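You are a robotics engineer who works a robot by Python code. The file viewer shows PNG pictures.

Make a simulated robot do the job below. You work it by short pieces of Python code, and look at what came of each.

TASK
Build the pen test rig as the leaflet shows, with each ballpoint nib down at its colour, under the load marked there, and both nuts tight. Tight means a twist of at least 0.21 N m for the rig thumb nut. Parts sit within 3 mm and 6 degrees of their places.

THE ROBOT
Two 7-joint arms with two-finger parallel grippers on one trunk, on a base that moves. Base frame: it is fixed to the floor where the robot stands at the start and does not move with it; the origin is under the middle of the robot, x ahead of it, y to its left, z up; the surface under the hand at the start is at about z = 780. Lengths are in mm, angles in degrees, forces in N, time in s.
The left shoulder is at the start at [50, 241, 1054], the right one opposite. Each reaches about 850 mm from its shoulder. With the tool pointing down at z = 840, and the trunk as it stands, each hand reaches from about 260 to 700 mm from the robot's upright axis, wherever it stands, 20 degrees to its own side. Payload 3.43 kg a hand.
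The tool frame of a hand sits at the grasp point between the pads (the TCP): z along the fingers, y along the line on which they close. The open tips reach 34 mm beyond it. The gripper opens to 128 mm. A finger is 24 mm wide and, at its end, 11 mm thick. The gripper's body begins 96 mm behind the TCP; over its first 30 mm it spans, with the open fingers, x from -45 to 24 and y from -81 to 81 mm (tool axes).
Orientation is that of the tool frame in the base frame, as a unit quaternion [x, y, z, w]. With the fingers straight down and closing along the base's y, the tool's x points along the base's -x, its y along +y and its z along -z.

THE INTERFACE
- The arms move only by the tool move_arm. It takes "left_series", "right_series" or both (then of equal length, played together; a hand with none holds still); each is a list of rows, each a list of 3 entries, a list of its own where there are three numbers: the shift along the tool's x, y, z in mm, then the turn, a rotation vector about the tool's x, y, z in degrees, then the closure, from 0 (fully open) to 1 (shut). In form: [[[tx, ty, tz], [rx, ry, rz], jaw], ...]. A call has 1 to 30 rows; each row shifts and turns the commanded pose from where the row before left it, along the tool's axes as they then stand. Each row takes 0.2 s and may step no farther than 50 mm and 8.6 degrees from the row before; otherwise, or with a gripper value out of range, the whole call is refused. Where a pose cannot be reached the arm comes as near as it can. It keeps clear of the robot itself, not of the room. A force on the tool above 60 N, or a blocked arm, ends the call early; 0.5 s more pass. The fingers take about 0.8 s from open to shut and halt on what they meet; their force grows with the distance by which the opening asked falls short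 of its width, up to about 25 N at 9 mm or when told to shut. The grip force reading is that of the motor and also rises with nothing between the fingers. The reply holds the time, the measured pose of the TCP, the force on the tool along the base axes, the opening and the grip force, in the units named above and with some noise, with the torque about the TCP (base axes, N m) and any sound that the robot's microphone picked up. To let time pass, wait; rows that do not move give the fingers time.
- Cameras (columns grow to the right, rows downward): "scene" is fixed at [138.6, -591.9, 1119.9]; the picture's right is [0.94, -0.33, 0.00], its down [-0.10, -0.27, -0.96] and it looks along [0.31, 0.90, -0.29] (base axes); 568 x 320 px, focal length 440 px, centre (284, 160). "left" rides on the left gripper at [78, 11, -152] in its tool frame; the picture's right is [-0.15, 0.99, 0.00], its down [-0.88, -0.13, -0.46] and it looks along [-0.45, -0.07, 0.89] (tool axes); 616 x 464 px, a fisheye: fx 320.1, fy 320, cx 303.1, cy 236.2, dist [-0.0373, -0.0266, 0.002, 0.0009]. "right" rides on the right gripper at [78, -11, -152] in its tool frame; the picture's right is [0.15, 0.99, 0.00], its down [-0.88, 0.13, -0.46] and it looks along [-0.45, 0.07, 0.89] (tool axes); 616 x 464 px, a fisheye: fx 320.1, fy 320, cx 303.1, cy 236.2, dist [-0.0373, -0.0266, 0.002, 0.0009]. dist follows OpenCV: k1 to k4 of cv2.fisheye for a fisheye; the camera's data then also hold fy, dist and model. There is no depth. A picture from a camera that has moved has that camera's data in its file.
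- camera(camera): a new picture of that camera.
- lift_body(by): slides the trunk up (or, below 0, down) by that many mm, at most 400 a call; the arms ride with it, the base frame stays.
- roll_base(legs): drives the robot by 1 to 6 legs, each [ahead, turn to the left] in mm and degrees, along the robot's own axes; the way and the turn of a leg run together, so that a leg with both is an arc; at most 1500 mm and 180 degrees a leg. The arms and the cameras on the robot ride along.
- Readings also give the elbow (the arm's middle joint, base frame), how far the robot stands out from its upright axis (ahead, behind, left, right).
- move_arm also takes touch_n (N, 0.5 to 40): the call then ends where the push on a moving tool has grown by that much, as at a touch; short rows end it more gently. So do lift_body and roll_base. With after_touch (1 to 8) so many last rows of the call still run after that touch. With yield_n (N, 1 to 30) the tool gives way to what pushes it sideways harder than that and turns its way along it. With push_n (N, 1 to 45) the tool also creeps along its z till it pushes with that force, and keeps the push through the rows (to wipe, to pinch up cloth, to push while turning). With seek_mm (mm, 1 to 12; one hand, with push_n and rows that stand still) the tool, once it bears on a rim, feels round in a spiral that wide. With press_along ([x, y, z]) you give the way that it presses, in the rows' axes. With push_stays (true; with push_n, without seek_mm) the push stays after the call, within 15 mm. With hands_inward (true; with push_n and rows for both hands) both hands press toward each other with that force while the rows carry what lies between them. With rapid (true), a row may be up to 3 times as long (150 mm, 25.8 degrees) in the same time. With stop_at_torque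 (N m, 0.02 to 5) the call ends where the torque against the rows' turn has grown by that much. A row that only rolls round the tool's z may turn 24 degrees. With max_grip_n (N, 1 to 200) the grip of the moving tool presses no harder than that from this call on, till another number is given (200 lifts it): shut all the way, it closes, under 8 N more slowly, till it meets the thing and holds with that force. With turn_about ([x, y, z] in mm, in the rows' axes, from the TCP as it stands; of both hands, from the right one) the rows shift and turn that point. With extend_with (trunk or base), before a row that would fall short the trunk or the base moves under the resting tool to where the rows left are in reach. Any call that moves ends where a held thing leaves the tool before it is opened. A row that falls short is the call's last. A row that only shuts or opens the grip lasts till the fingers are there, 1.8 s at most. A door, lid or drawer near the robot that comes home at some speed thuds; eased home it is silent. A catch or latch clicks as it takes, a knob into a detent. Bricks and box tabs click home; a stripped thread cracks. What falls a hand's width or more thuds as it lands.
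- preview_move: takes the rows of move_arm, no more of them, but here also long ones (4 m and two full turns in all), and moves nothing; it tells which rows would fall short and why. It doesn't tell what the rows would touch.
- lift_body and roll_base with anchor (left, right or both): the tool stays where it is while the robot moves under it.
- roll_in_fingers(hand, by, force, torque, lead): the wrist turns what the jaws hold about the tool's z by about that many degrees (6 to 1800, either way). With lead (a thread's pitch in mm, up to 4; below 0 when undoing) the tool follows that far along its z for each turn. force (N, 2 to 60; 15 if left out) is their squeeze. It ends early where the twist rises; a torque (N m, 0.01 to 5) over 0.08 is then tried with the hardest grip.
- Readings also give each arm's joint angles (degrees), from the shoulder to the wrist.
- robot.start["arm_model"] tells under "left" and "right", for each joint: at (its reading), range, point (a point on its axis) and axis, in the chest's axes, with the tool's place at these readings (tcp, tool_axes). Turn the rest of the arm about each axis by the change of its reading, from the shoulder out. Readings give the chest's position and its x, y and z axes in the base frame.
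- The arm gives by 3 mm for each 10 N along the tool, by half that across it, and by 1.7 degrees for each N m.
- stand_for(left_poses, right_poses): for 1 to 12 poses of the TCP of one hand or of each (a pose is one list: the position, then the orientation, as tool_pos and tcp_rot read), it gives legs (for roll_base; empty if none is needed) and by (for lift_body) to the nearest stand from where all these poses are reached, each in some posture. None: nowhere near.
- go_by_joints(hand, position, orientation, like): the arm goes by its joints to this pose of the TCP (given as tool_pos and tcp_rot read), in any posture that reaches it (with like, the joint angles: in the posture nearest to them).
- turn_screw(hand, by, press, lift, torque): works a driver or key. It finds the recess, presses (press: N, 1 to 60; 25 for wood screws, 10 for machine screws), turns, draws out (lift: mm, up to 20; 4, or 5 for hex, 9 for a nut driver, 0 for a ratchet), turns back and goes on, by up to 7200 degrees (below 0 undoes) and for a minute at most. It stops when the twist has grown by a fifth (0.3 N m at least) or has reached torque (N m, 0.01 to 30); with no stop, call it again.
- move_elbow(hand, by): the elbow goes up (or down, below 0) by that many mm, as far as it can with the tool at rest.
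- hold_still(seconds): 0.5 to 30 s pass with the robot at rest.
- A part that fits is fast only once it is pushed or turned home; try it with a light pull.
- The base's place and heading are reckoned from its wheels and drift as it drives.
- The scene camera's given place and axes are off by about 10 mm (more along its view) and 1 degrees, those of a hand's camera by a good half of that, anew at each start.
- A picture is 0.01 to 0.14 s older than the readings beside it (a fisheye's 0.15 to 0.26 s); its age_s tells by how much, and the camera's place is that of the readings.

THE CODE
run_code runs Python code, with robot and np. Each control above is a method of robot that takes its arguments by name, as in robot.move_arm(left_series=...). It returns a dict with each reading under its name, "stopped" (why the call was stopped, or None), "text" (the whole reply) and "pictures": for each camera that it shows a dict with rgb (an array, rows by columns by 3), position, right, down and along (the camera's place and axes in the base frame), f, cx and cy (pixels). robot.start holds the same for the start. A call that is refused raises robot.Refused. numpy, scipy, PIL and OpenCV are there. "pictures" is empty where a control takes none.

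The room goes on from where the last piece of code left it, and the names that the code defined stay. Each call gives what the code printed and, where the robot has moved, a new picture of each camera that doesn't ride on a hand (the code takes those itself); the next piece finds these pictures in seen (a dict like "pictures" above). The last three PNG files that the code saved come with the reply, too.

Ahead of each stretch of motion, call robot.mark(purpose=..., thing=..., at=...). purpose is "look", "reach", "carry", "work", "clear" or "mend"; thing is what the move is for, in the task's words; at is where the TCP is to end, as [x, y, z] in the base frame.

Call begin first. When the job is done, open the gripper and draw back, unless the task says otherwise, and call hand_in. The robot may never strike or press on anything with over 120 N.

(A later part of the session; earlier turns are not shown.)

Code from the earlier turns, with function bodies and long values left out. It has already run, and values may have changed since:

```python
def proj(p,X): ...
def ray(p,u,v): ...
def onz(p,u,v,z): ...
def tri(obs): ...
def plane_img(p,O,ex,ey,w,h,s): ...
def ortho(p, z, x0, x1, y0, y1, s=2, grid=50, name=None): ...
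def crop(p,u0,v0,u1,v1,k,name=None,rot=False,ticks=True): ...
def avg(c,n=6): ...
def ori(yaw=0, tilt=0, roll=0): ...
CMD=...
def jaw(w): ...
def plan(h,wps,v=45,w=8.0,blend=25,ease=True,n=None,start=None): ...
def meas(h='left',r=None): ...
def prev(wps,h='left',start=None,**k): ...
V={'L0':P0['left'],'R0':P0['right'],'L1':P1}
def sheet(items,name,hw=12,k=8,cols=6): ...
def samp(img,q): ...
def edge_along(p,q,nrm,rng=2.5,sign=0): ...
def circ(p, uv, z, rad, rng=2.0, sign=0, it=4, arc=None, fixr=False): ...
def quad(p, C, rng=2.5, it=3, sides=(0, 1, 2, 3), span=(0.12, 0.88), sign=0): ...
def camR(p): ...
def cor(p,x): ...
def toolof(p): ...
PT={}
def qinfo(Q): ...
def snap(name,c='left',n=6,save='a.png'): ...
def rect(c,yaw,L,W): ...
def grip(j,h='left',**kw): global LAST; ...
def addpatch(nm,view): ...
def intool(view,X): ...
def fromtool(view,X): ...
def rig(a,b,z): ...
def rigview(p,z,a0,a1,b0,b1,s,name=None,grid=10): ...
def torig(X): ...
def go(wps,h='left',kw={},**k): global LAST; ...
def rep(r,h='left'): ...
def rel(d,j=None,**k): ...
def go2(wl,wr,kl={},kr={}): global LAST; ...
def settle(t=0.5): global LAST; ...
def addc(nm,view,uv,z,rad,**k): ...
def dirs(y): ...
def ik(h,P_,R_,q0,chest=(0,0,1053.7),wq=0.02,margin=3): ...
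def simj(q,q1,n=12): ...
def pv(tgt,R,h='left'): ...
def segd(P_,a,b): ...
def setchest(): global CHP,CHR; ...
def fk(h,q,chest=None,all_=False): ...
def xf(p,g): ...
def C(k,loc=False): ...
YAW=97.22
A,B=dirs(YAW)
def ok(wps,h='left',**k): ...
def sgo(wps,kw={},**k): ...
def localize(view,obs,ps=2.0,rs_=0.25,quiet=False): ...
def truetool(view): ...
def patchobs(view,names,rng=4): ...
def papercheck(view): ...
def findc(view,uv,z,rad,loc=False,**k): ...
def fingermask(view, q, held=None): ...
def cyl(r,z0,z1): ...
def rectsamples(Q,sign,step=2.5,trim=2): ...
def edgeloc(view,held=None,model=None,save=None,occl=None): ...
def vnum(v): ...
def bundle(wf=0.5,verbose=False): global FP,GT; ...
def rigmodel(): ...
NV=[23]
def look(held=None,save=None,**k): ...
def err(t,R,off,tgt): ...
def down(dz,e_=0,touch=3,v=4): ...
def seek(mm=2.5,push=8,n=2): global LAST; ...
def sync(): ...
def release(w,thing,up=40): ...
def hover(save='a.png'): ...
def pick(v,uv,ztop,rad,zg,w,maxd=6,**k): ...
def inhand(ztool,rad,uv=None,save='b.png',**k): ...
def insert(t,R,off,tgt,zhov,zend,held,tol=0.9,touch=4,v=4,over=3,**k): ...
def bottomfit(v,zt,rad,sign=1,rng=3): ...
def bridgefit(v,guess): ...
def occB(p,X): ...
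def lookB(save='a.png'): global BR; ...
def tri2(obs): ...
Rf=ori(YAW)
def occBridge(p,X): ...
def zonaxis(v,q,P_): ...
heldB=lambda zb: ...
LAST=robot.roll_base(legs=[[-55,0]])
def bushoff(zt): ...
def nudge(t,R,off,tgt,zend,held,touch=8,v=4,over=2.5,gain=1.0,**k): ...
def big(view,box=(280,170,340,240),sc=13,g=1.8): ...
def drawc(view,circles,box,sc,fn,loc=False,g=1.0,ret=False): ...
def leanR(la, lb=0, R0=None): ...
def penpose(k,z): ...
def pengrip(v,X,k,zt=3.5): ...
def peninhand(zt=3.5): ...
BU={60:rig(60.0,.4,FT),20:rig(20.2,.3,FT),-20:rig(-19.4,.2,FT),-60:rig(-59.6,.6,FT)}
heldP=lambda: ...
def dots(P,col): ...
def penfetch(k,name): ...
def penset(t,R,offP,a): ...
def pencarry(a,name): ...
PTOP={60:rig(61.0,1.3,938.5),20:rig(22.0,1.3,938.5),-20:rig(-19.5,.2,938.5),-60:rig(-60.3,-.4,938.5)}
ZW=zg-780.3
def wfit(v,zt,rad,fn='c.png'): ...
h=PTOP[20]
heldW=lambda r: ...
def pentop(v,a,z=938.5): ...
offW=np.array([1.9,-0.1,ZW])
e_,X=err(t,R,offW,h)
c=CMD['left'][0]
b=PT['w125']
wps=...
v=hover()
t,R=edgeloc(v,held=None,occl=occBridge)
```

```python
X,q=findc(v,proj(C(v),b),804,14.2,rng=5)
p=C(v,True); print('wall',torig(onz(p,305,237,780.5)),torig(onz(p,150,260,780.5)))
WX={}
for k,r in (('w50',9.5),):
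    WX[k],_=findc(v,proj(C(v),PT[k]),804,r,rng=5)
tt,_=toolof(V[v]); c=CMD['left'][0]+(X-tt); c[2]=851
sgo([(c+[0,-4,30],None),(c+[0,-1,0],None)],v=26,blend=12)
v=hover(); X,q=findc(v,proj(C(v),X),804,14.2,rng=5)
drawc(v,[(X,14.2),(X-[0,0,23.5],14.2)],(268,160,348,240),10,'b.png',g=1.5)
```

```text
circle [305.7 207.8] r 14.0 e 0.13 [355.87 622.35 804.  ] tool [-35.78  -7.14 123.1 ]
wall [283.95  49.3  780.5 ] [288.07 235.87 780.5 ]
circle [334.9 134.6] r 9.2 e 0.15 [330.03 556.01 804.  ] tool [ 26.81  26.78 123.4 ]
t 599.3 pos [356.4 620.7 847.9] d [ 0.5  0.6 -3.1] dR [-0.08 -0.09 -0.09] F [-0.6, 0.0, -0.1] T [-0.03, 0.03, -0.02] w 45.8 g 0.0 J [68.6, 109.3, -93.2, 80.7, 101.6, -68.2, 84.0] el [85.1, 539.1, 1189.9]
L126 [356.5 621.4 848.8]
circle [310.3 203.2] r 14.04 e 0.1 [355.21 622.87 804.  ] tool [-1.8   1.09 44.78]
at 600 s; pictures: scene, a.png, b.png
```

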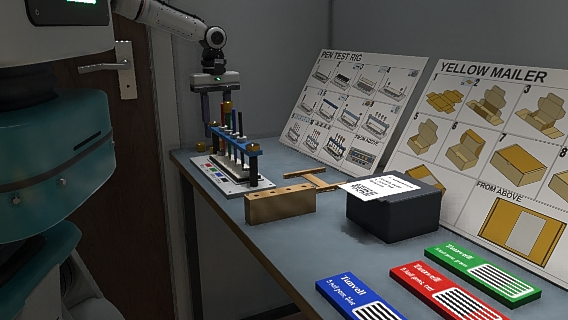

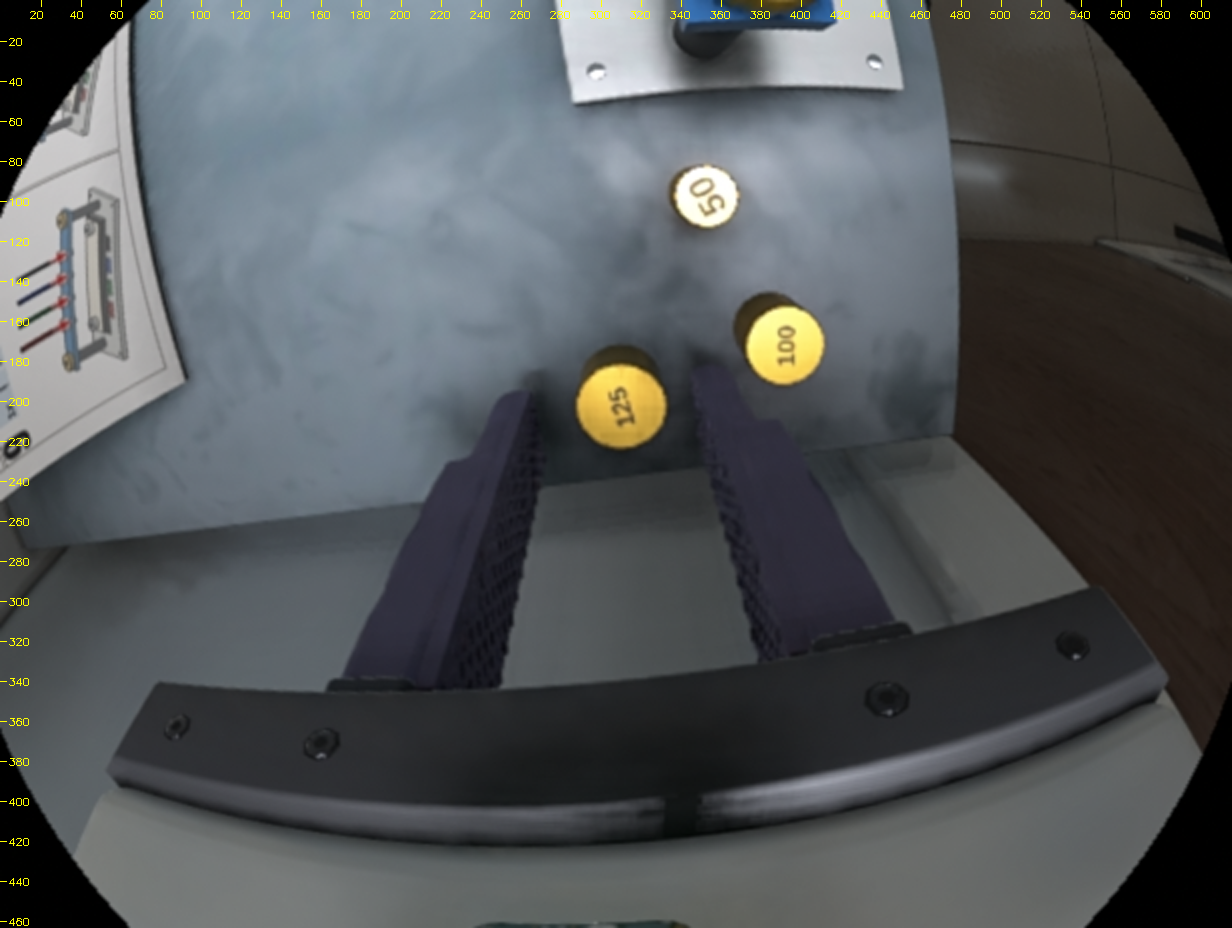

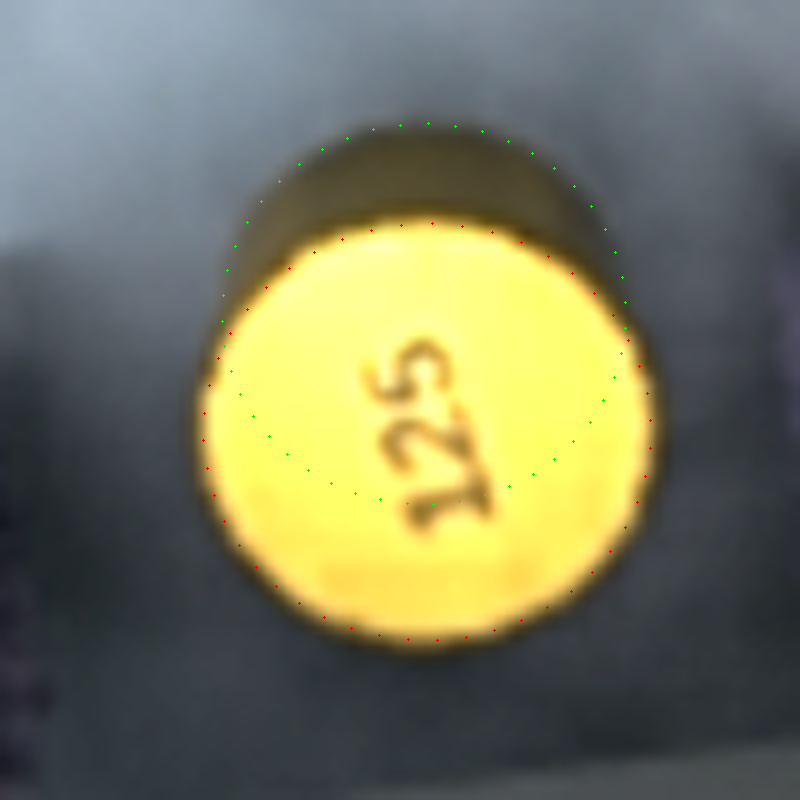

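```python
def wpick(v,q,rad,w,name):
    t0,_=toolof(V[v]); zc=818.8+(CMD['left'][0][2]-(t0[2]+meas()[0][2])/2)
    X=onz(C(v),*q,804); robot.mark(purpose="reach",thing=name,at=[X[0],X[1],818.8])
    pick(v,q,804,rad,zc,w,rng=3)
    settle(); vv='L%d'%NV[0]; NV[0]+=1; snap(vv,save=None); zg=(toolof(V[vv])[0][2]+meas()[0][2])/2
    print('zg',toolof(V[vv])[0][2],meas()[0][2]); return zg-780.3,vv
ZW,vv=wpick(v,q,14.1,40,"125 g weight")
o,out=wfit(vv,ZW-23.5,14.1)
h=PTOP[-60]; c=CMD['left'][0]; tg=h-Rf.apply([o[0],o[1],0])
robot.mark(purpose="carry",thing="125 g weight",at=[tg[0],tg[1],h[2]+ZW-12])
wps=[(c+[0,-3,60],None),(rig(190,36,960),None),(rig(110,24,1008),None),(rig(-35,3,1008),None),(np.r_[tg[:2],h[2]+ZW+9],None)]
sgo(wps,v=42,blend=25)
v,t,R=look(heldW(14.2),save='a.png',occl=occBridge)
o2,out=wfit(v,ZW-23.5,14.1,'b.png')
e_,X=err(t,R,np.r_[o2[:2],ZW],h)
```

```text
circle [310.3 203.2] r 14.04 e 0.1 [355.21 622.86 804.  ] tool [-1.79  1.09 44.78]
offset [-1.3  1.5  0. ]
t 600.9 pos [354.9 622.2 818.7] d [ 0.3  0.6 -2.7] dR [-0.08 -0.09 -0.09] F [0.8, 0.1, 0.5] T [0.01, 0.03, -0.04] w 40.0 g 0.0 J [67.8, 107.0, -98.1, 78.7, 103.5, -62.9, 83.0] el [98.2, 539.9, 1187.7]
t 601.7 pos [356.4 622.  818.6] d [ 1.8  0.4 -2.8] dR [-0.08 -0.09 -0.09] F [0.0, -0.2, 1.1] T [0.02, 0.05, 0.01] w 28.4 g 24.7 J [67.8, 107.1, -97.9, 78.8, 103.4, -63.0, 83.0] el [98.2, 539.9, 1187.7]
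zg 818.774211092872 818.6
  [ 0.12 -0.07 14.89] 0.1
  [-0.1  -0.14 14.89] 0.1
  [ 0.14 -0.16 38.39] 0.11
t 605.0 pos [348.6 317.6 984.3] d [-0.8  0.2 -1.6] dR [-0.09  0.08 -0.09] F [-0.2, -0.5, -1.8] T [-0.02, -0.01, 0.0] w 28.4 g 25.4 J [66.0, 99.5, -55.2, 129.3, 100.2, -96.0, 146.6] el [140.3, 532.0, 1184.0]
loc L128 n 122 med 0.16 dv [ 2.5  -0.07  0.06  0.02  0.08 -0.02] tool in rig [-57.67  -2.59 986.43] tilt [-0.31 -0.15]
  [ 0.3  -0.1  14.89] 0.18
  [-0.15 -0.87 14.88] 0.29
  [ 0.42 -0.24 38.39] 0.24
  part at [-57.95  -2.21 948.04] err a,b -2.35 1.81
at 606 s; pictures: scene, c.png, a.png, b.png
```

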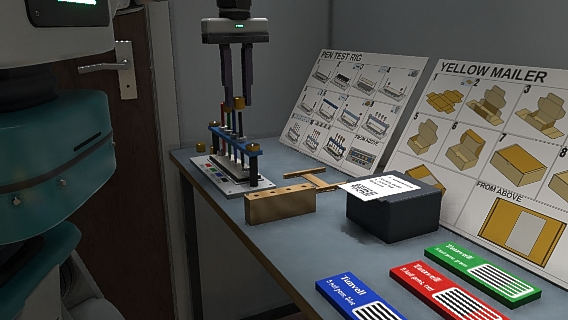

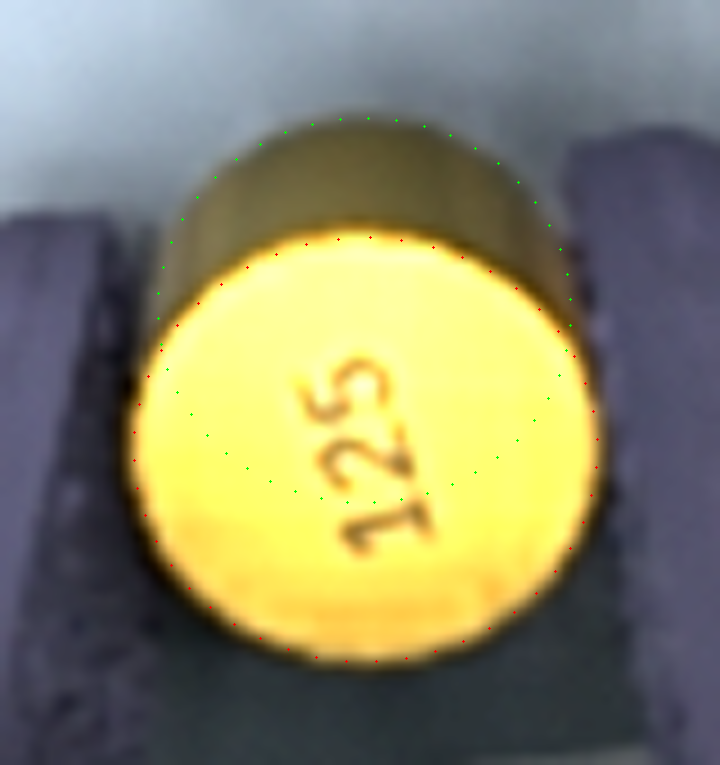

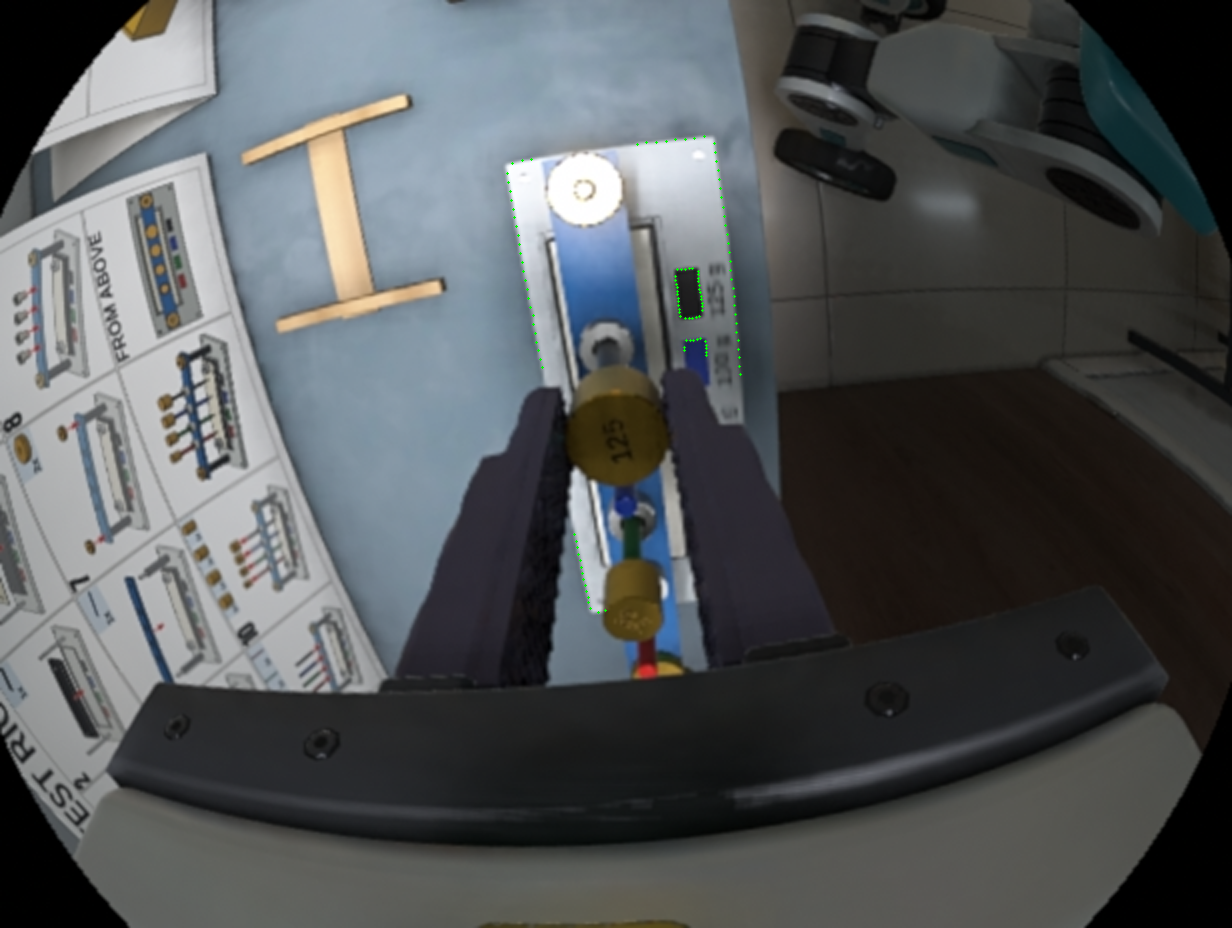

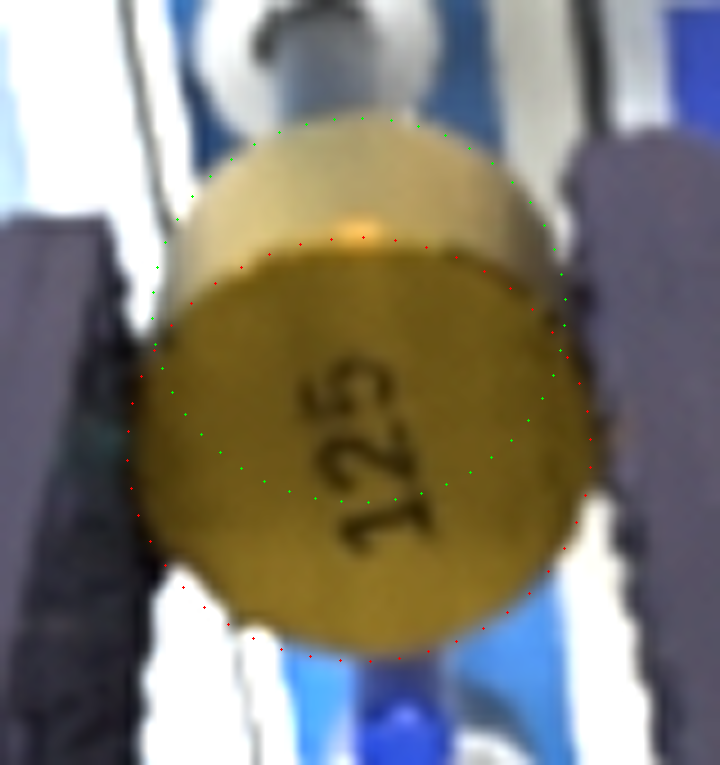

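```python
for k in ('L119','L122','L123','L124'):
    try: print(k,end=' '); pentop(k,-60); pentop(k,-20)
    except Exception as ex: print(ex)
print('now'); pentop(v,-20)
offW=np.array([0.1,-0.1,ZW])
e_,X=err(t,R,offW,h)
rel(e_*.85-[0,0,X[2]-h[2]-4],n=3,ease=False)
v,t,R=look(heldW(14.2),occl=occBridge); e_,X=err(t,R,offW,h); pentop(v,-20)
drawc(v,[(h,4.15),(BU[-60],4.7),(t+R.apply(offW),14.2),(PTOP[-20],4.15),(BU[-60],10.85)],(270,150,350,270),8,'c.png',loc=True,g=1.3)
```

```text
L119 pen -60 [-6.009e+01 -3.500e-01  9.385e+02] 0.15
pen -20 [-1.911e+01 -3.000e-02  9.385e+02] 0.23
L122 pen -60 [-6.096e+01 -6.700e-01  9.385e+02] 0.47
pen -20 [-2.000e+01  3.200e-01  9.385e+02] 0.35
L123 pen -60 [-6.075e+01 -6.600e-01  9.385e+02] 0.39
pen -20 [-2.011e+01 -2.000e-02  9.385e+02] 0.38
L124 pen -60 [-6.053e+01 -6.200e-01  9.385e+02] 0.45
pen -20 [-1.960e+01 -8.300e-01  9.385e+02] 0.43
now
pen -20 [-1.781e+01 -2.600e-01  9.385e+02] 0.42
  part at [-57.98  -2.59 948.04] err a,b -2.32 2.19
t 606.4 pos [351.7 315.8 978.8] d [ 0.2  0.1 -1.5] dR [-0.08 -0.09 -0.09] F [-0.8, 0.2, -1.9] T [0.0, 0.04, 0.01] w 28.4 g 24.7 J [65.3, 98.9, -55.8, 129.1, 99.2, -95.0, 146.8] el [143.3, 533.3, 1182.9]
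loc L129 n 118 med 0.17 dv [ 0.8   1.09  0.42  0.04  0.02 -0.01] tool in rig [-6.040e+01 -1.700e-01  9.803e+02] tilt [-0.26 -0.15]
  part at [-6.0680e+01 -1.7000e-01  9.4191e+02] err a,b 0.38 -0.23
pen -20 [-1.808e+01  8.000e-02  9.385e+02] 0.41
at 607 s; pictures: scene, c.png
```

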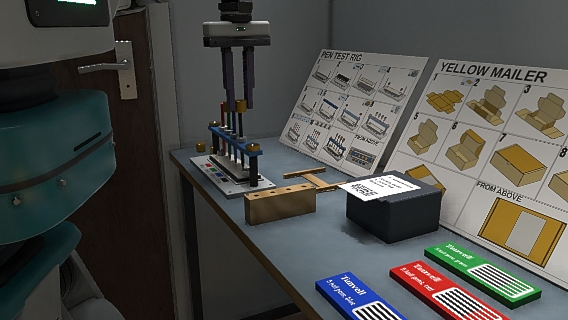

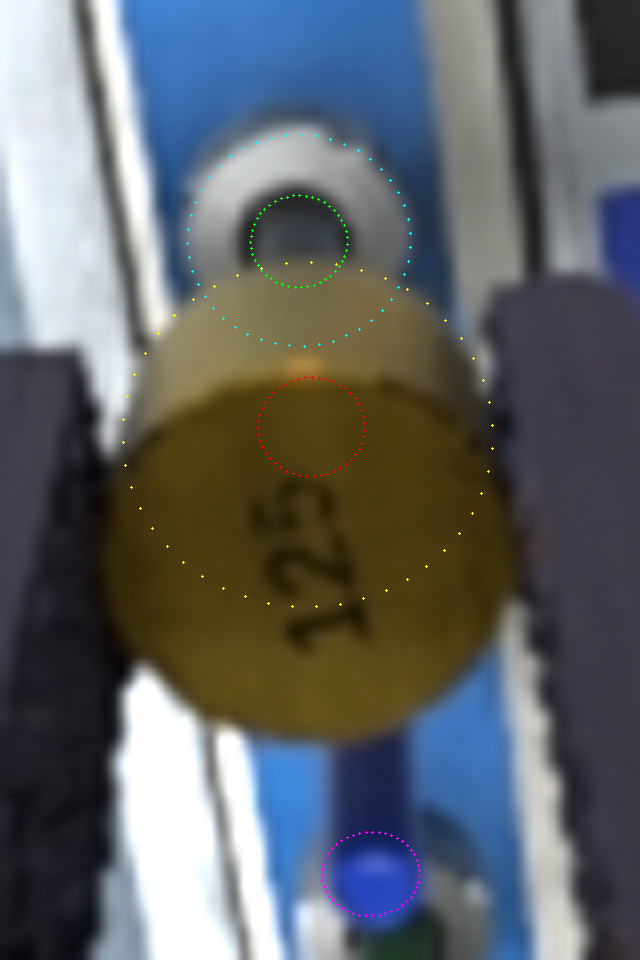

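```python
PTOP[-60]=rig(-59.7,-.5,939.3); PTOP[-20]=rig(-19.1,.0,939.3); PTOP[60]=rig(61.3,1.3,939.3); h=PTOP[-60]
e_,X=err(t,R,offW,h)
down(X[2]-h[2]+17,e_*.8,touch=3.5,v=3)
v,t,R=look(heldW(14.2),save='a.png',occl=occBridge); e_,X=err(t,R,offW,h); print(LAST['left_mean force'])
ps=snap('S24','scene',n=16,save=None); crop(V['S24'],195,70,275,160,9,'b.png')
```

```text
part at [-6.0680e+01 -1.7000e-01  9.4191e+02] err a,b 0.98 -0.33
t 609.0 pos [352.  316.7 964.9] d [0.9 0.3 0. ] dR [-0.08 -0.09 -0.09] F [-0.7, -0.9, 0.9] T [-0.01, -0.01, -0.01] w 28.4 g 25.0 J [63.7, 99.7, -57.7, 129.5, 97.4, -91.9, 146.3] el [138.3, 532.4, 1185.8]
  | stopped in row 7 (left hand): the force on the tool changed by as much as was asked; the commanded pose now lies on the row's line, as far along as the tool got
loc L130 n 115 med 0.18 dv [ 0.9   1.22 -0.38  0.1   0.06 -0.05] tool in rig [-5.8690e+01  3.9000e-01  9.6518e+02] tilt [-0.33 -0.2 ]
  part at [-5.901e+01  3.600e-01  9.268e+02] err a,b -0.69 -0.86
[-0.11, -0.04, 0.39]
at 609 s; pictures: scene, a.png, b.png
```

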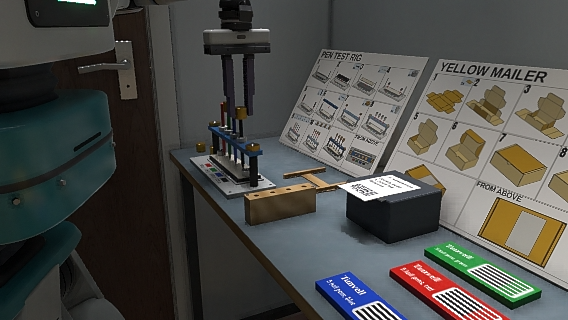

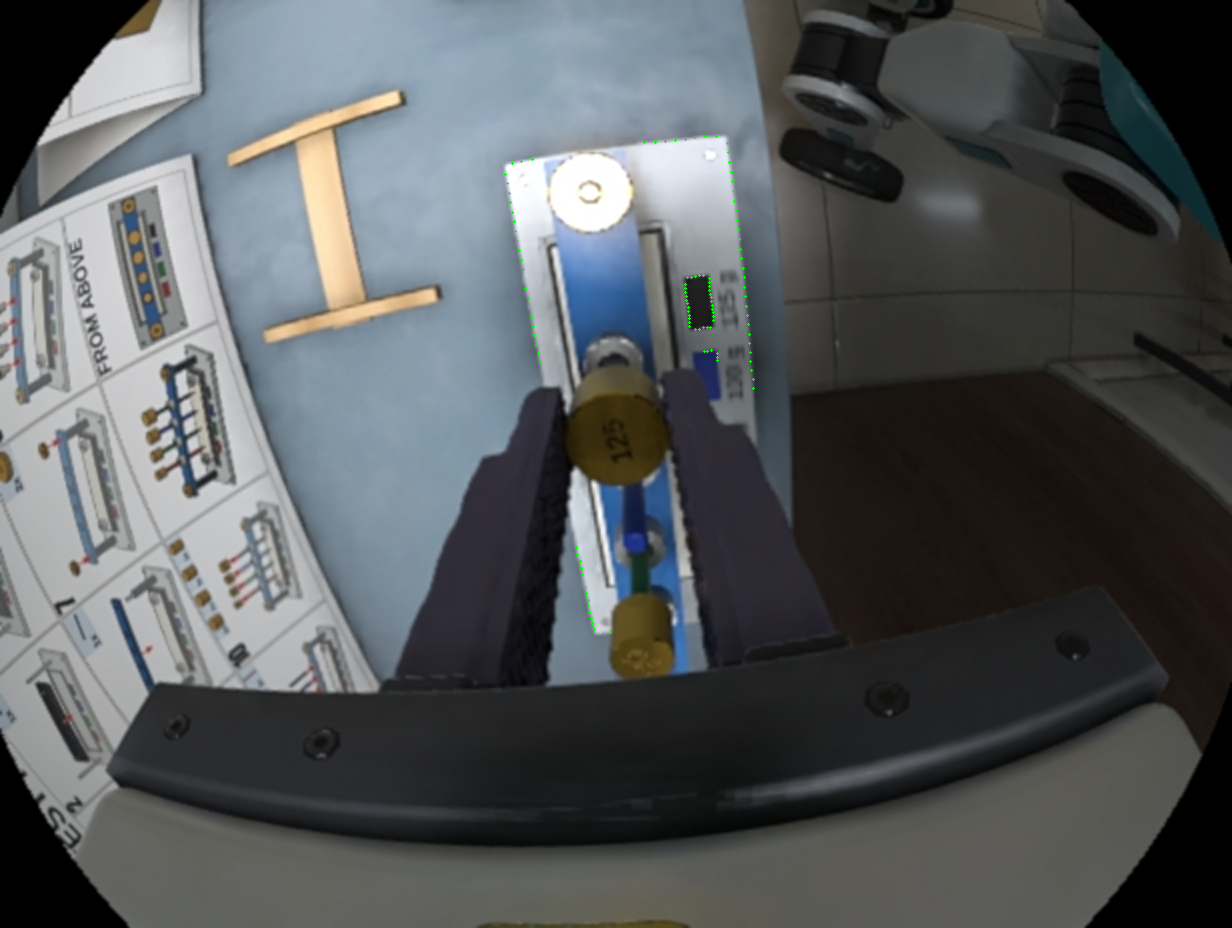

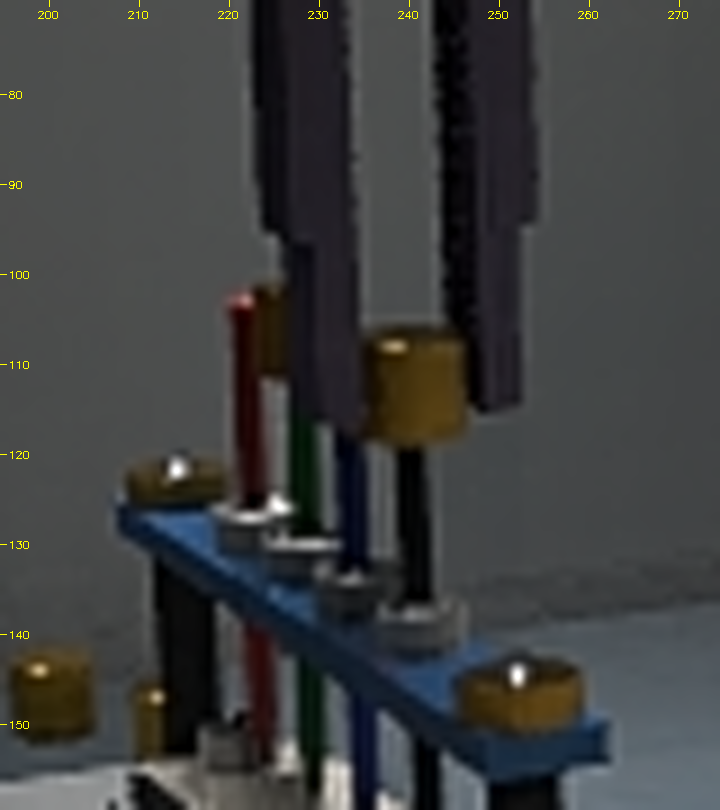

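```python
release(46,"125 g weight",34)
b=onz(C('L126'),392.5,172,804); b,_=findc('L126',(392.5,172),804,12.7,rng=4); b50,_=findc('L126',(353,97),804,9.3,rng=4)
c=CMD['left'][0]
robot.mark(purpose="reach",thing="100 g weight",at=[b[0],b[1],819])
wps=[(c+[0,0,38],None,None),(rig(110,-4,1003),Rf,jaw(42)),(np.r_[b[:2]+[0,-18],935],Rf,jaw(42)),(np.r_[b[:2]+[0,-1.5],852],Rf,jaw(42))]
sgo(wps,v=42,blend=16)
v=hover(); X,q=findc(v,proj(C(v),b),804,12.7,rng=5)
drawc(v,[(X,12.7),(X-[0,0,23.5],12.7)],(268,160,348,240),10,'b.png',g=1.2)
```

```text
t 610.2 pos [352.  316.7 964.9] d [0.9 0.3 0. ] dR [-0.08 -0.09 -0.09] F [0.8, -0.1, -0.3] T [-0.01, 0.02, -0.01] w 46.2 g 0.1 J [63.7, 99.6, -57.7, 129.5, 97.4, -92.0, 146.3] el [138.3, 532.4, 1185.8]
circle [392.4 172.5] r 12.62 e 0.1 [303.3  602.32 804.  ] tool [12.06 55.17 44.89]
circle [352.9  97.7] r 9.14 e 0.1 [329.33 556.18 804.  ] tool [61.11 35.15 45.03]
t 613.2 pos [302.5 601.5 849.7] d [-0.8  0.7 -2.3] dR [-0.39 -0.27 -0.09] F [-0.8, 0.3, 1.2] T [-0.01, 0.0, -0.02] w 42.1 g 0.1 J [72.4, 119.7, -97.2, 94.1, 98.0, -66.9, 87.1] el [32.7, 535.6, 1199.8]
L131 [302.3 601.8 850.3]
circle [306.9 200.2] r 12.62 e 0.1 [303.26 601.7  804.  ] tool [-4.000e-02 -8.200e-01  4.626e+01]
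at 614 s; pictures: scene, a.png, b.png
```

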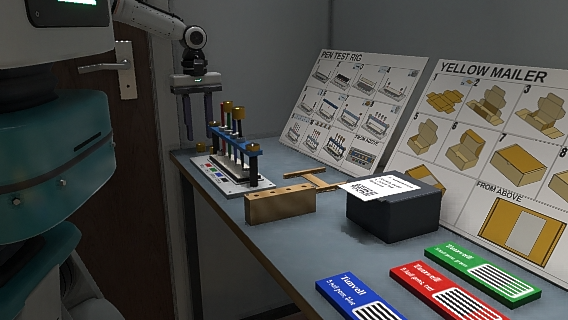

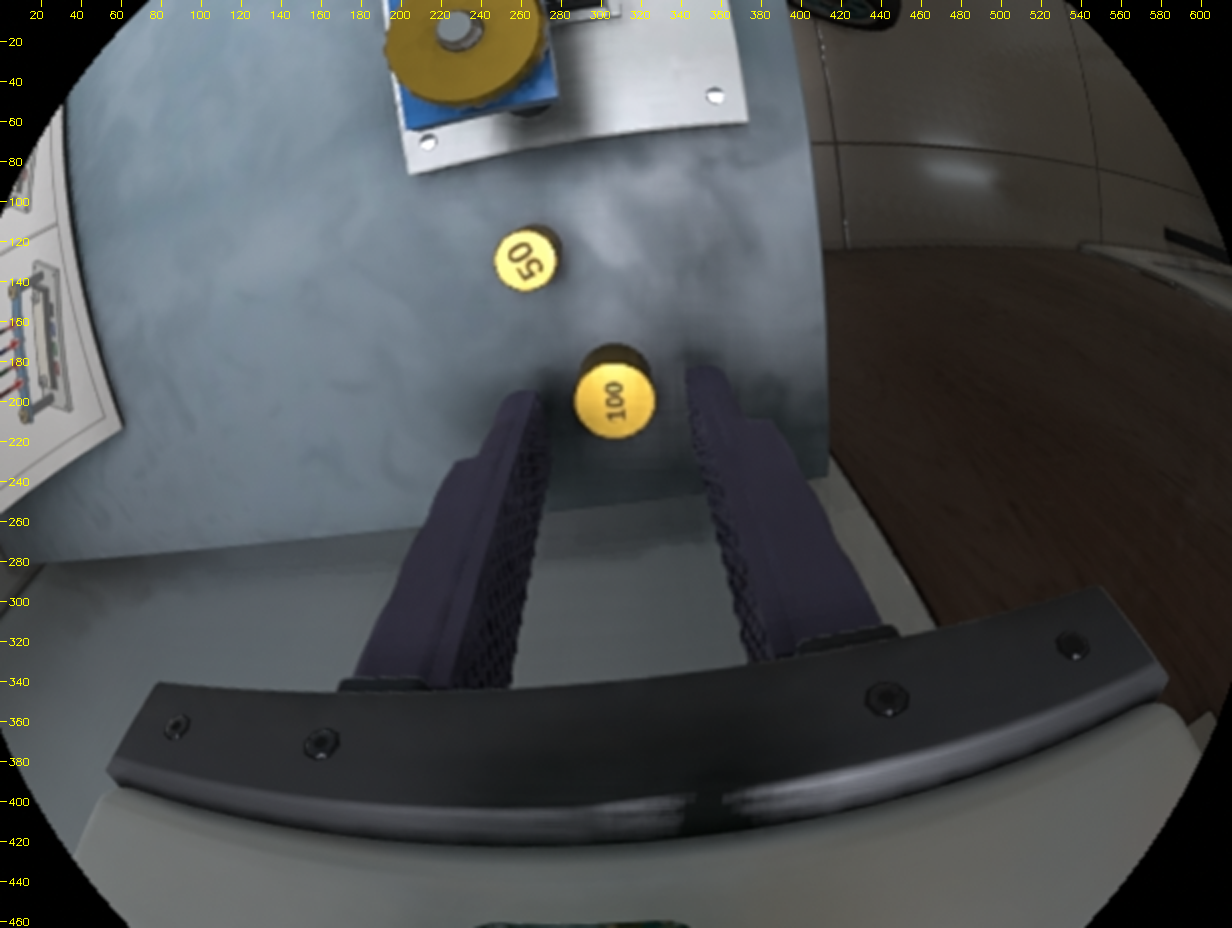

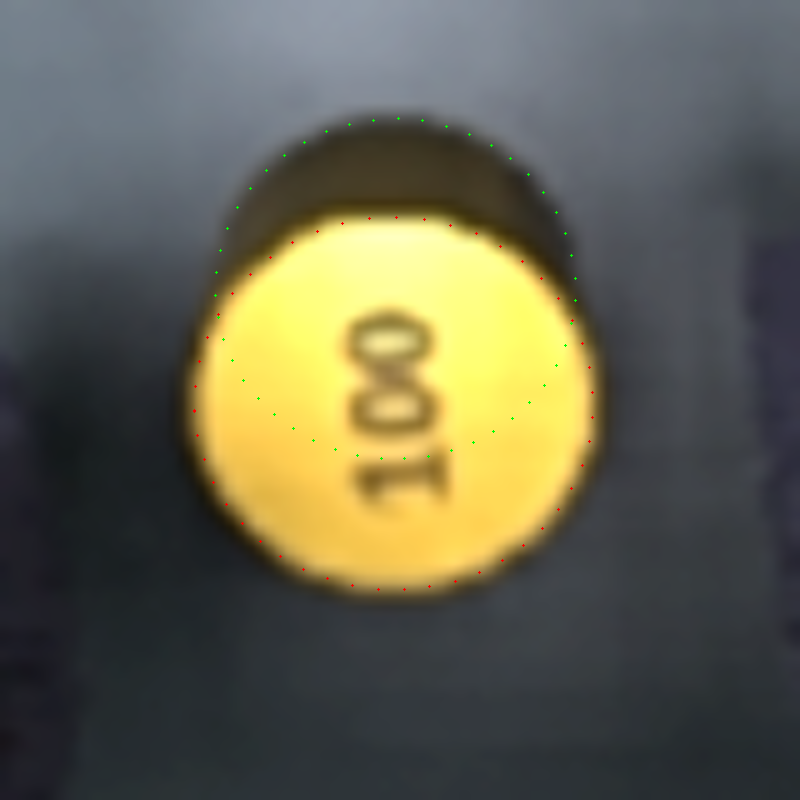

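```python
ZW,vv=wpick(v,q,12.7,37,"100 g weight")
o,out=wfit(vv,ZW-23.5,12.7)
h=PTOP[-20]; c=CMD['left'][0]; tg=h-Rf.apply([o[0],o[1],0])-1.2*A+1.2*B
robot.mark(purpose="carry",thing="100 g weight",at=[tg[0],tg[1],h[2]+ZW-12])
wps=[(c+[0,-3,60],None),(rig(185,-9,960),None),(rig(110,-3,1008),None),(np.r_[(tg+5*A)[:2],1008],None),(np.r_[tg[:2],h[2]+ZW+8],None)]
sgo(wps,v=42,blend=16)
v,t,R=look(heldW(12.7),save='a.png',occl=occBridge)
o2,out=wfit(v,ZW-23.5,12.7,'b.png')
e_,X=err(t,R,np.r_[o[:2],ZW],h)
```

```text
circle [306.9 200.2] r 12.62 e 0.1 [303.26 601.7  804.  ] tool [-4.000e-02 -8.200e-01  4.626e+01]
offset [ 1.  -0.1  0. ]
t 614.7 pos [303.7 601.  819.6] d [-0.6  0.3 -1. ] dR [-0.39 -0.27 -0.09] F [0.6, 0.4, 0.2] T [0.01, 0.03, -0.01] w 37.1 g 0.1 J [72.3, 117.2, -102.4, 92.5, 98.0, -61.5, 87.3] el [44.9, 539.6, 1192.2]
t 615.5 pos [303.8 601.  819.6] d [-0.5  0.3 -1. ] dR [-0.23 -0.26 -0.09] F [0.3, 0.2, 0.7] T [-0.01, -0.02, 0.0] w 25.3 g 24.7 J [72.3, 117.2, -102.4, 92.5, 98.0, -61.5, 87.4] el [44.9, 539.6, 1192.2]
zg 820.4567942366854 819.6
  [-1.1  -0.19 16.22] 0.11
  [-1.16 -0.18 16.22] 0.07
  [-0.94 -0.24 39.72] 0.11
t 618.6 pos [345.4 357.2 985.1] d [-0.6  1.  -1.9] dR [-0.23 -0.26 -0.09] F [-0.4, 0.0, -0.8] T [-0.01, 0.02, 0.01] w 25.2 g 25.0 J [64.2, 107.1, -56.2, 127.0, 101.3, -92.4, 137.4] el [105.5, 534.6, 1203.9]
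loc L133 n 163 med 0.14 dv [ 0.84  1.33 -1.14  0.02  0.02  0.02] tool in rig [-1.8710e+01 -6.5000e-01  9.8645e+02] tilt [-0.4   0.07]
  [-1.03 -0.05 16.22] 0.12
  [-1.19  0.63 16.22] 0.17
  [-7.800e-01  1.000e-02  3.972e+01] 0.15
  part at [-1.7850e+01 -4.1000e-01  9.4671e+02] err a,b -1.25 0.41
at 619 s; pictures: scene, c.png, a.png, b.png
```

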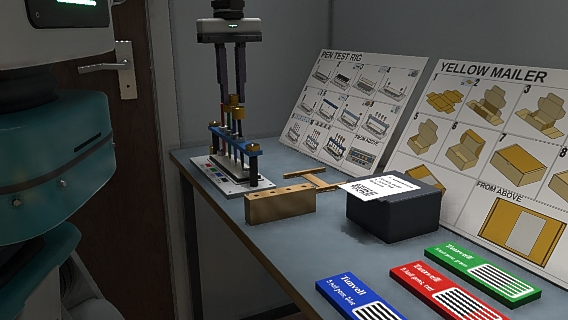

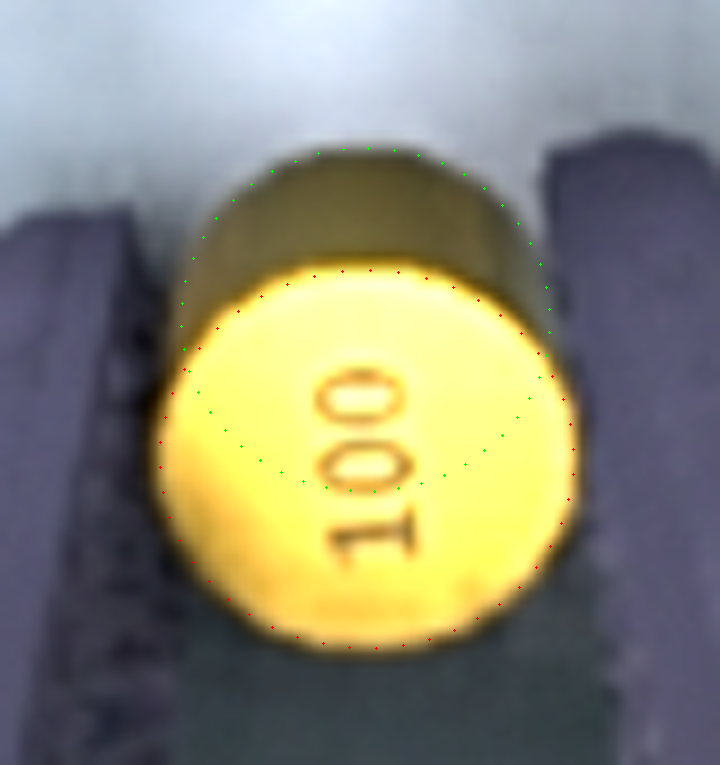

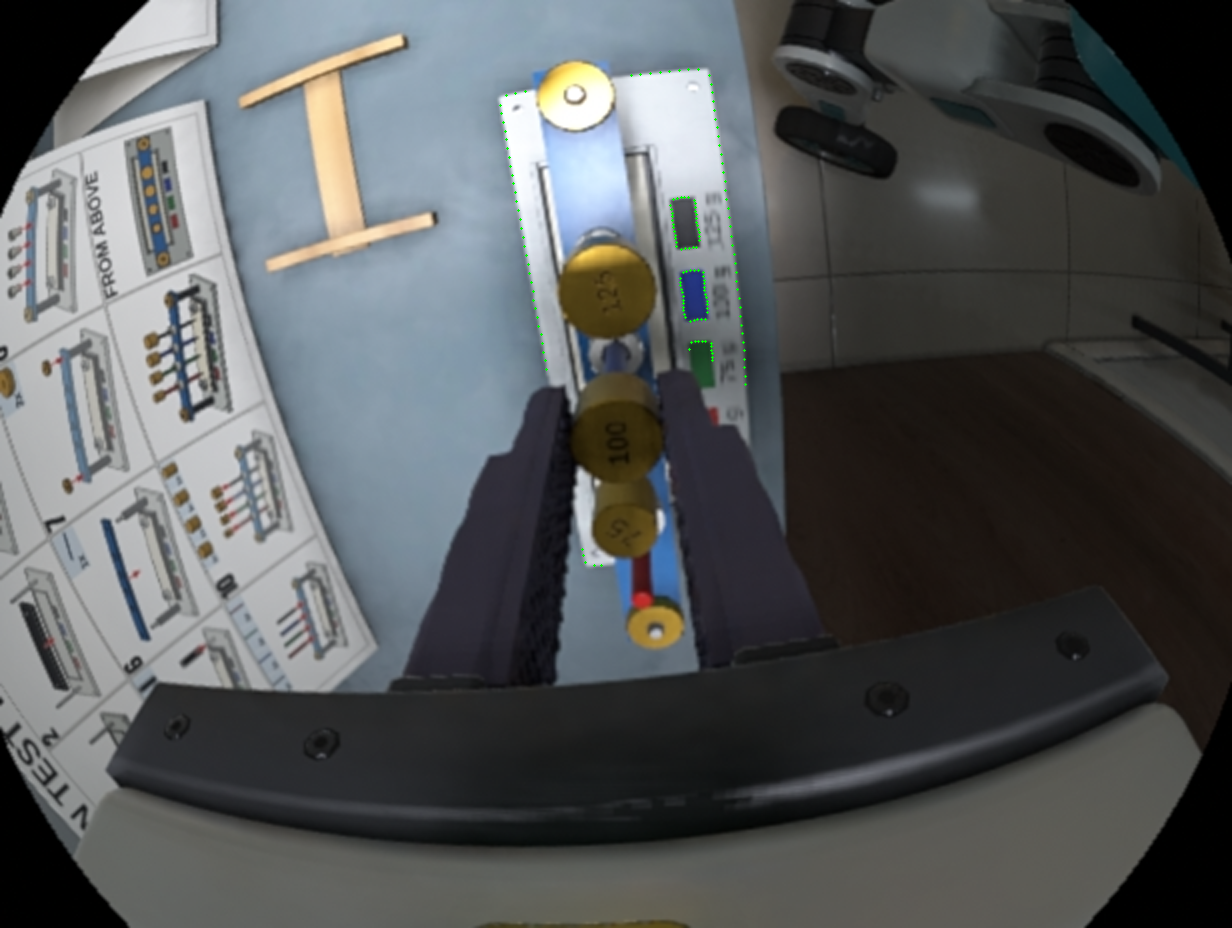

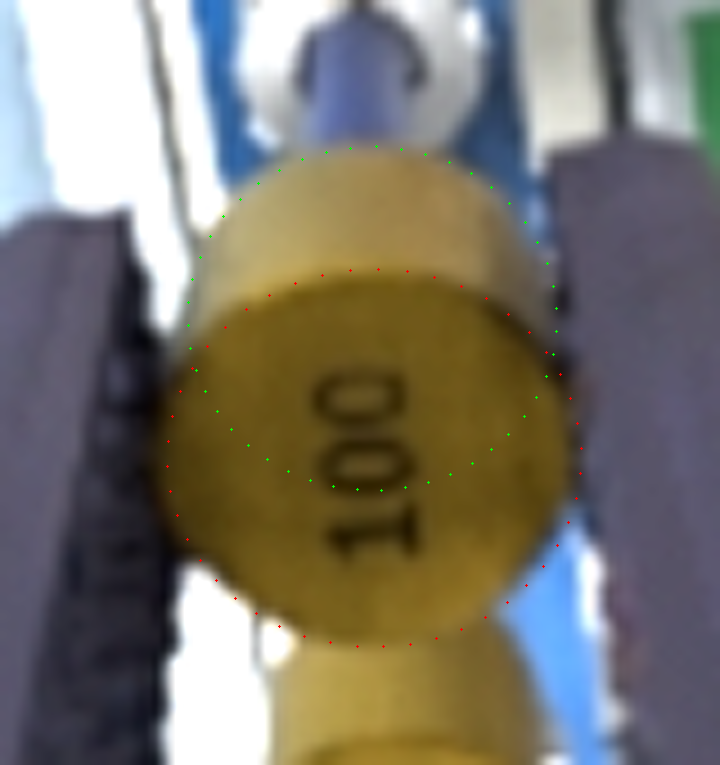

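```python
def wset(t,R,offW,h,rad):
    e_,X=err(t,R,offW,h)
    rel(e_*.85-[0,0,X[2]-h[2]-3],n=3,ease=False)
    v,t,R=look(heldW(rad),occl=occBridge); e_,X=err(t,R,offW,h)
    if np.linalg.norm(e_)>1.6: print('too far'); return t,R,X
    down(X[2]-h[2]+17,e_*.7,touch=3.5,v=3)
    v,t,R=look(heldW(rad),save='a.png',occl=occBridge); e_,X=err(t,R,offW,h); print(LAST['left_mean force'])
    snap('S25','scene',n=16,save=None); crop(V['S25'],195,70,275,160,9,'b.png'); return t,R,X
offW=np.array([-1.05,-0.15,ZW])
t,R,X=wset(t,R,offW,h,12.7)
```

```text
part at [-1.7940e+01 -4.5000e-01  9.4671e+02] err a,b -1.16 0.45
t 620.1 pos [347.6 355.6 980.6] d [ 1.1  0.4 -2. ] dR [-0.23 -0.26 -0.09] F [0.4, -0.2, -0.9] T [-0.05, -0.02, 0.03] w 25.2 g 24.7 J [63.8, 106.9, -56.8, 127.0, 100.8, -91.6, 137.5] el [104.7, 535.9, 1200.8]
loc L134 n 161 med 0.14 dv [1.46 1.71 0.11 0.02 0.01 0.1 ] tool in rig [-2.000e+01  8.000e-02  9.817e+02] tilt [-0.33  0.12]
  part at [-1.9180e+01  3.2000e-01  9.4196e+02] err a,b 0.08 -0.32
t 622.8 pos [344.3 356.5 965. ] d [-2.   1.2  0. ] dR [-0.23 -0.26 -0.09] F [0.7, -0.5, 0.3] T [0.03, -0.02, 0.03] w 25.2 g 25.4 J [62.5, 107.5, -59.3, 127.8, 99.0, -88.2, 137.4] el [102.6, 534.5, 1205.4]
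  | stopped in row 7 (left hand): the force on the tool changed by as much as was asked; the commanded pose now lies on the row's line, as far along as the tool got
loc L135 n 156 med 0.14 dv [ 1.47  0.66 -0.92  0.18  0.03 -0.01] tool in rig [-1.8970e+01 -7.6000e-01  9.6515e+02] tilt [-0.48  0.11]
  part at [-1.8260e+01 -5.4000e-01  9.2542e+02] err a,b -0.84 0.54
[0.47, 0.23, 0.43]
at 623 s; pictures: scene, a.png, b.png
```

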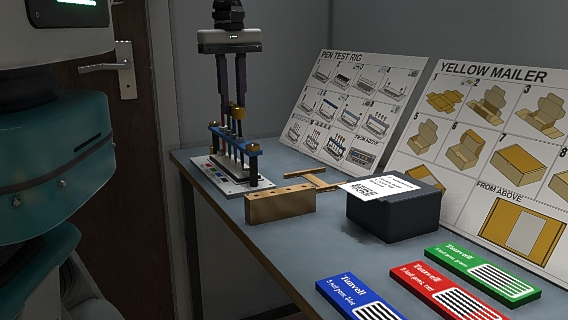

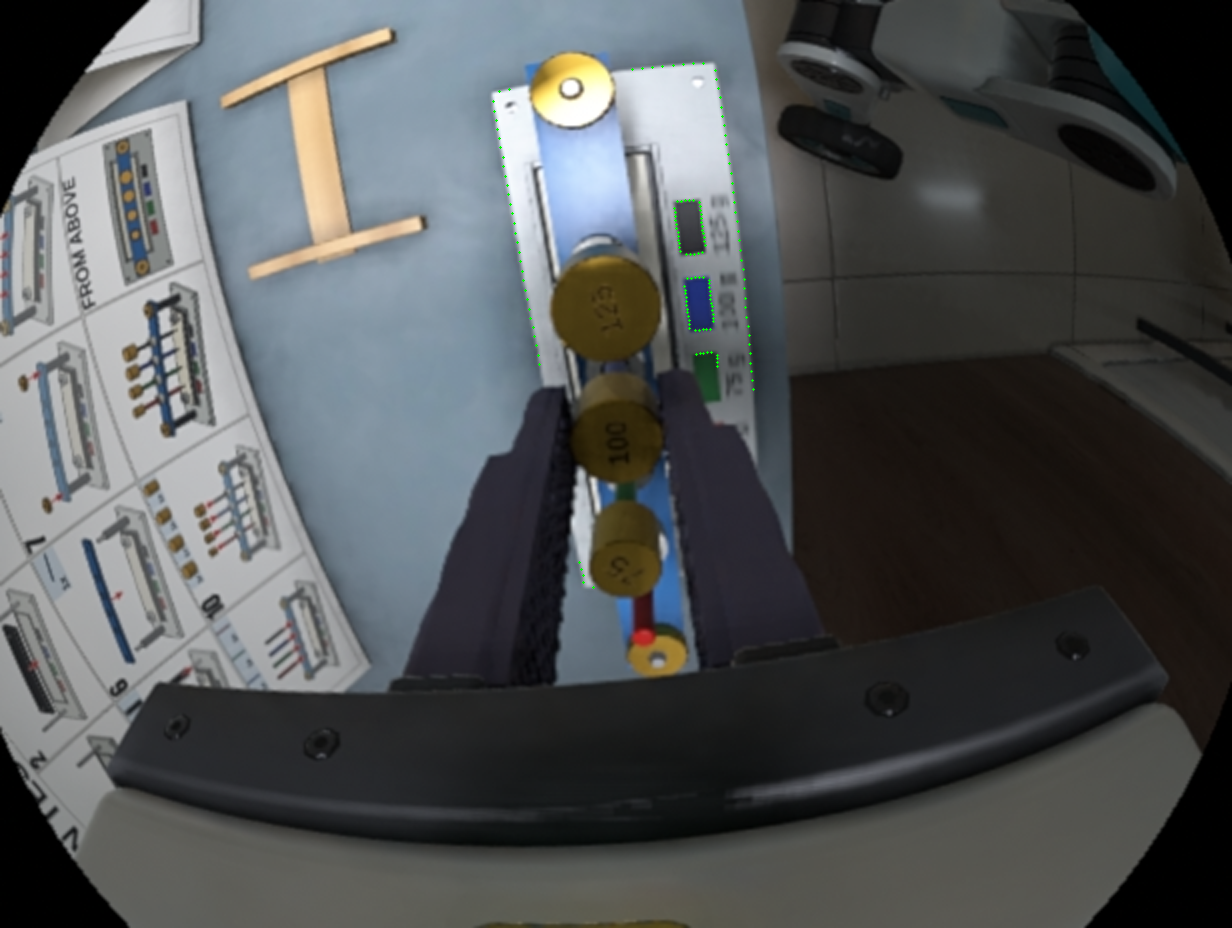

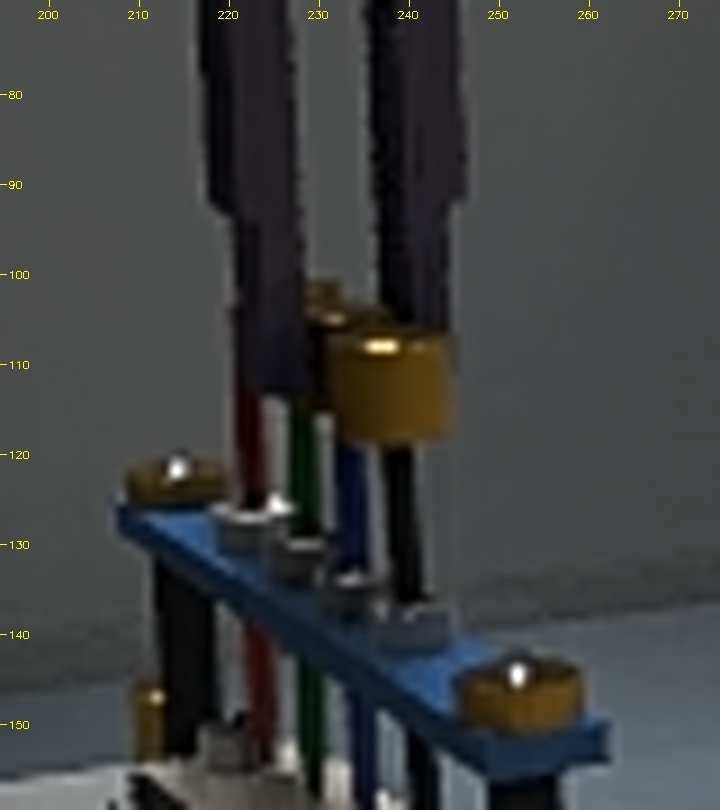

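```python
release(43,"100 g weight",34)
b=b50; c=CMD['left'][0]
robot.mark(purpose="reach",thing="50 g weight",at=[b[0],b[1],819])
wps=[(c+[0,0,38],None,None),(rig(110,4,1003),Rf,jaw(36)),(np.r_[b[:2]+[0,-4],945],Rf,jaw(36)),(np.r_[b[:2]+[0,-1.0],852],Rf,jaw(36))]
sgo(wps,v=42,blend=16)
v=hover(); X,q=findc(v,proj(C(v),b),804,9.2,rng=5)
drawc(v,[(X,9.2),(X-[0,0,23.5],9.2)],(268,160,348,240),10,'b.png',g=1.2)
snap('S26','scene',n=16,save=None); crop(V['S26'],170,50,290,190,7,'c.png')
```

```text
t 623.8 pos [344.3 356.4 965. ] d [-2.   1.1  0. ] dR [-0.23 -0.26 -0.09] F [0.2, 0.2, -0.2] T [-0.02, 0.01, 0.01] w 43.3 g 0.1 J [62.5, 107.5, -59.3, 127.8, 99.0, -88.2, 137.4] el [102.6, 534.5, 1205.4]
t 626.3 pos [329.1 553.6 850.1] d [-0.2 -1.6 -1.9] dR [-0.41  0.06 -0.16] F [0.2, -0.4, -1.6] T [-0.02, 0.04, -0.03] w 36.2 g 0.1 J [64.9, 116.3, -90.9, 100.3, 97.6, -65.2, 97.2] el [57.7, 535.1, 1209.8]
L136 [328.5 554.  850.2]
circle [307.5 203.3] r 9.09 e 0.1 [328.82 555.95 804.  ] tool [-2.13 -0.72 46.16]
at 627 s; pictures: scene, a.png, b.png, c.png
```

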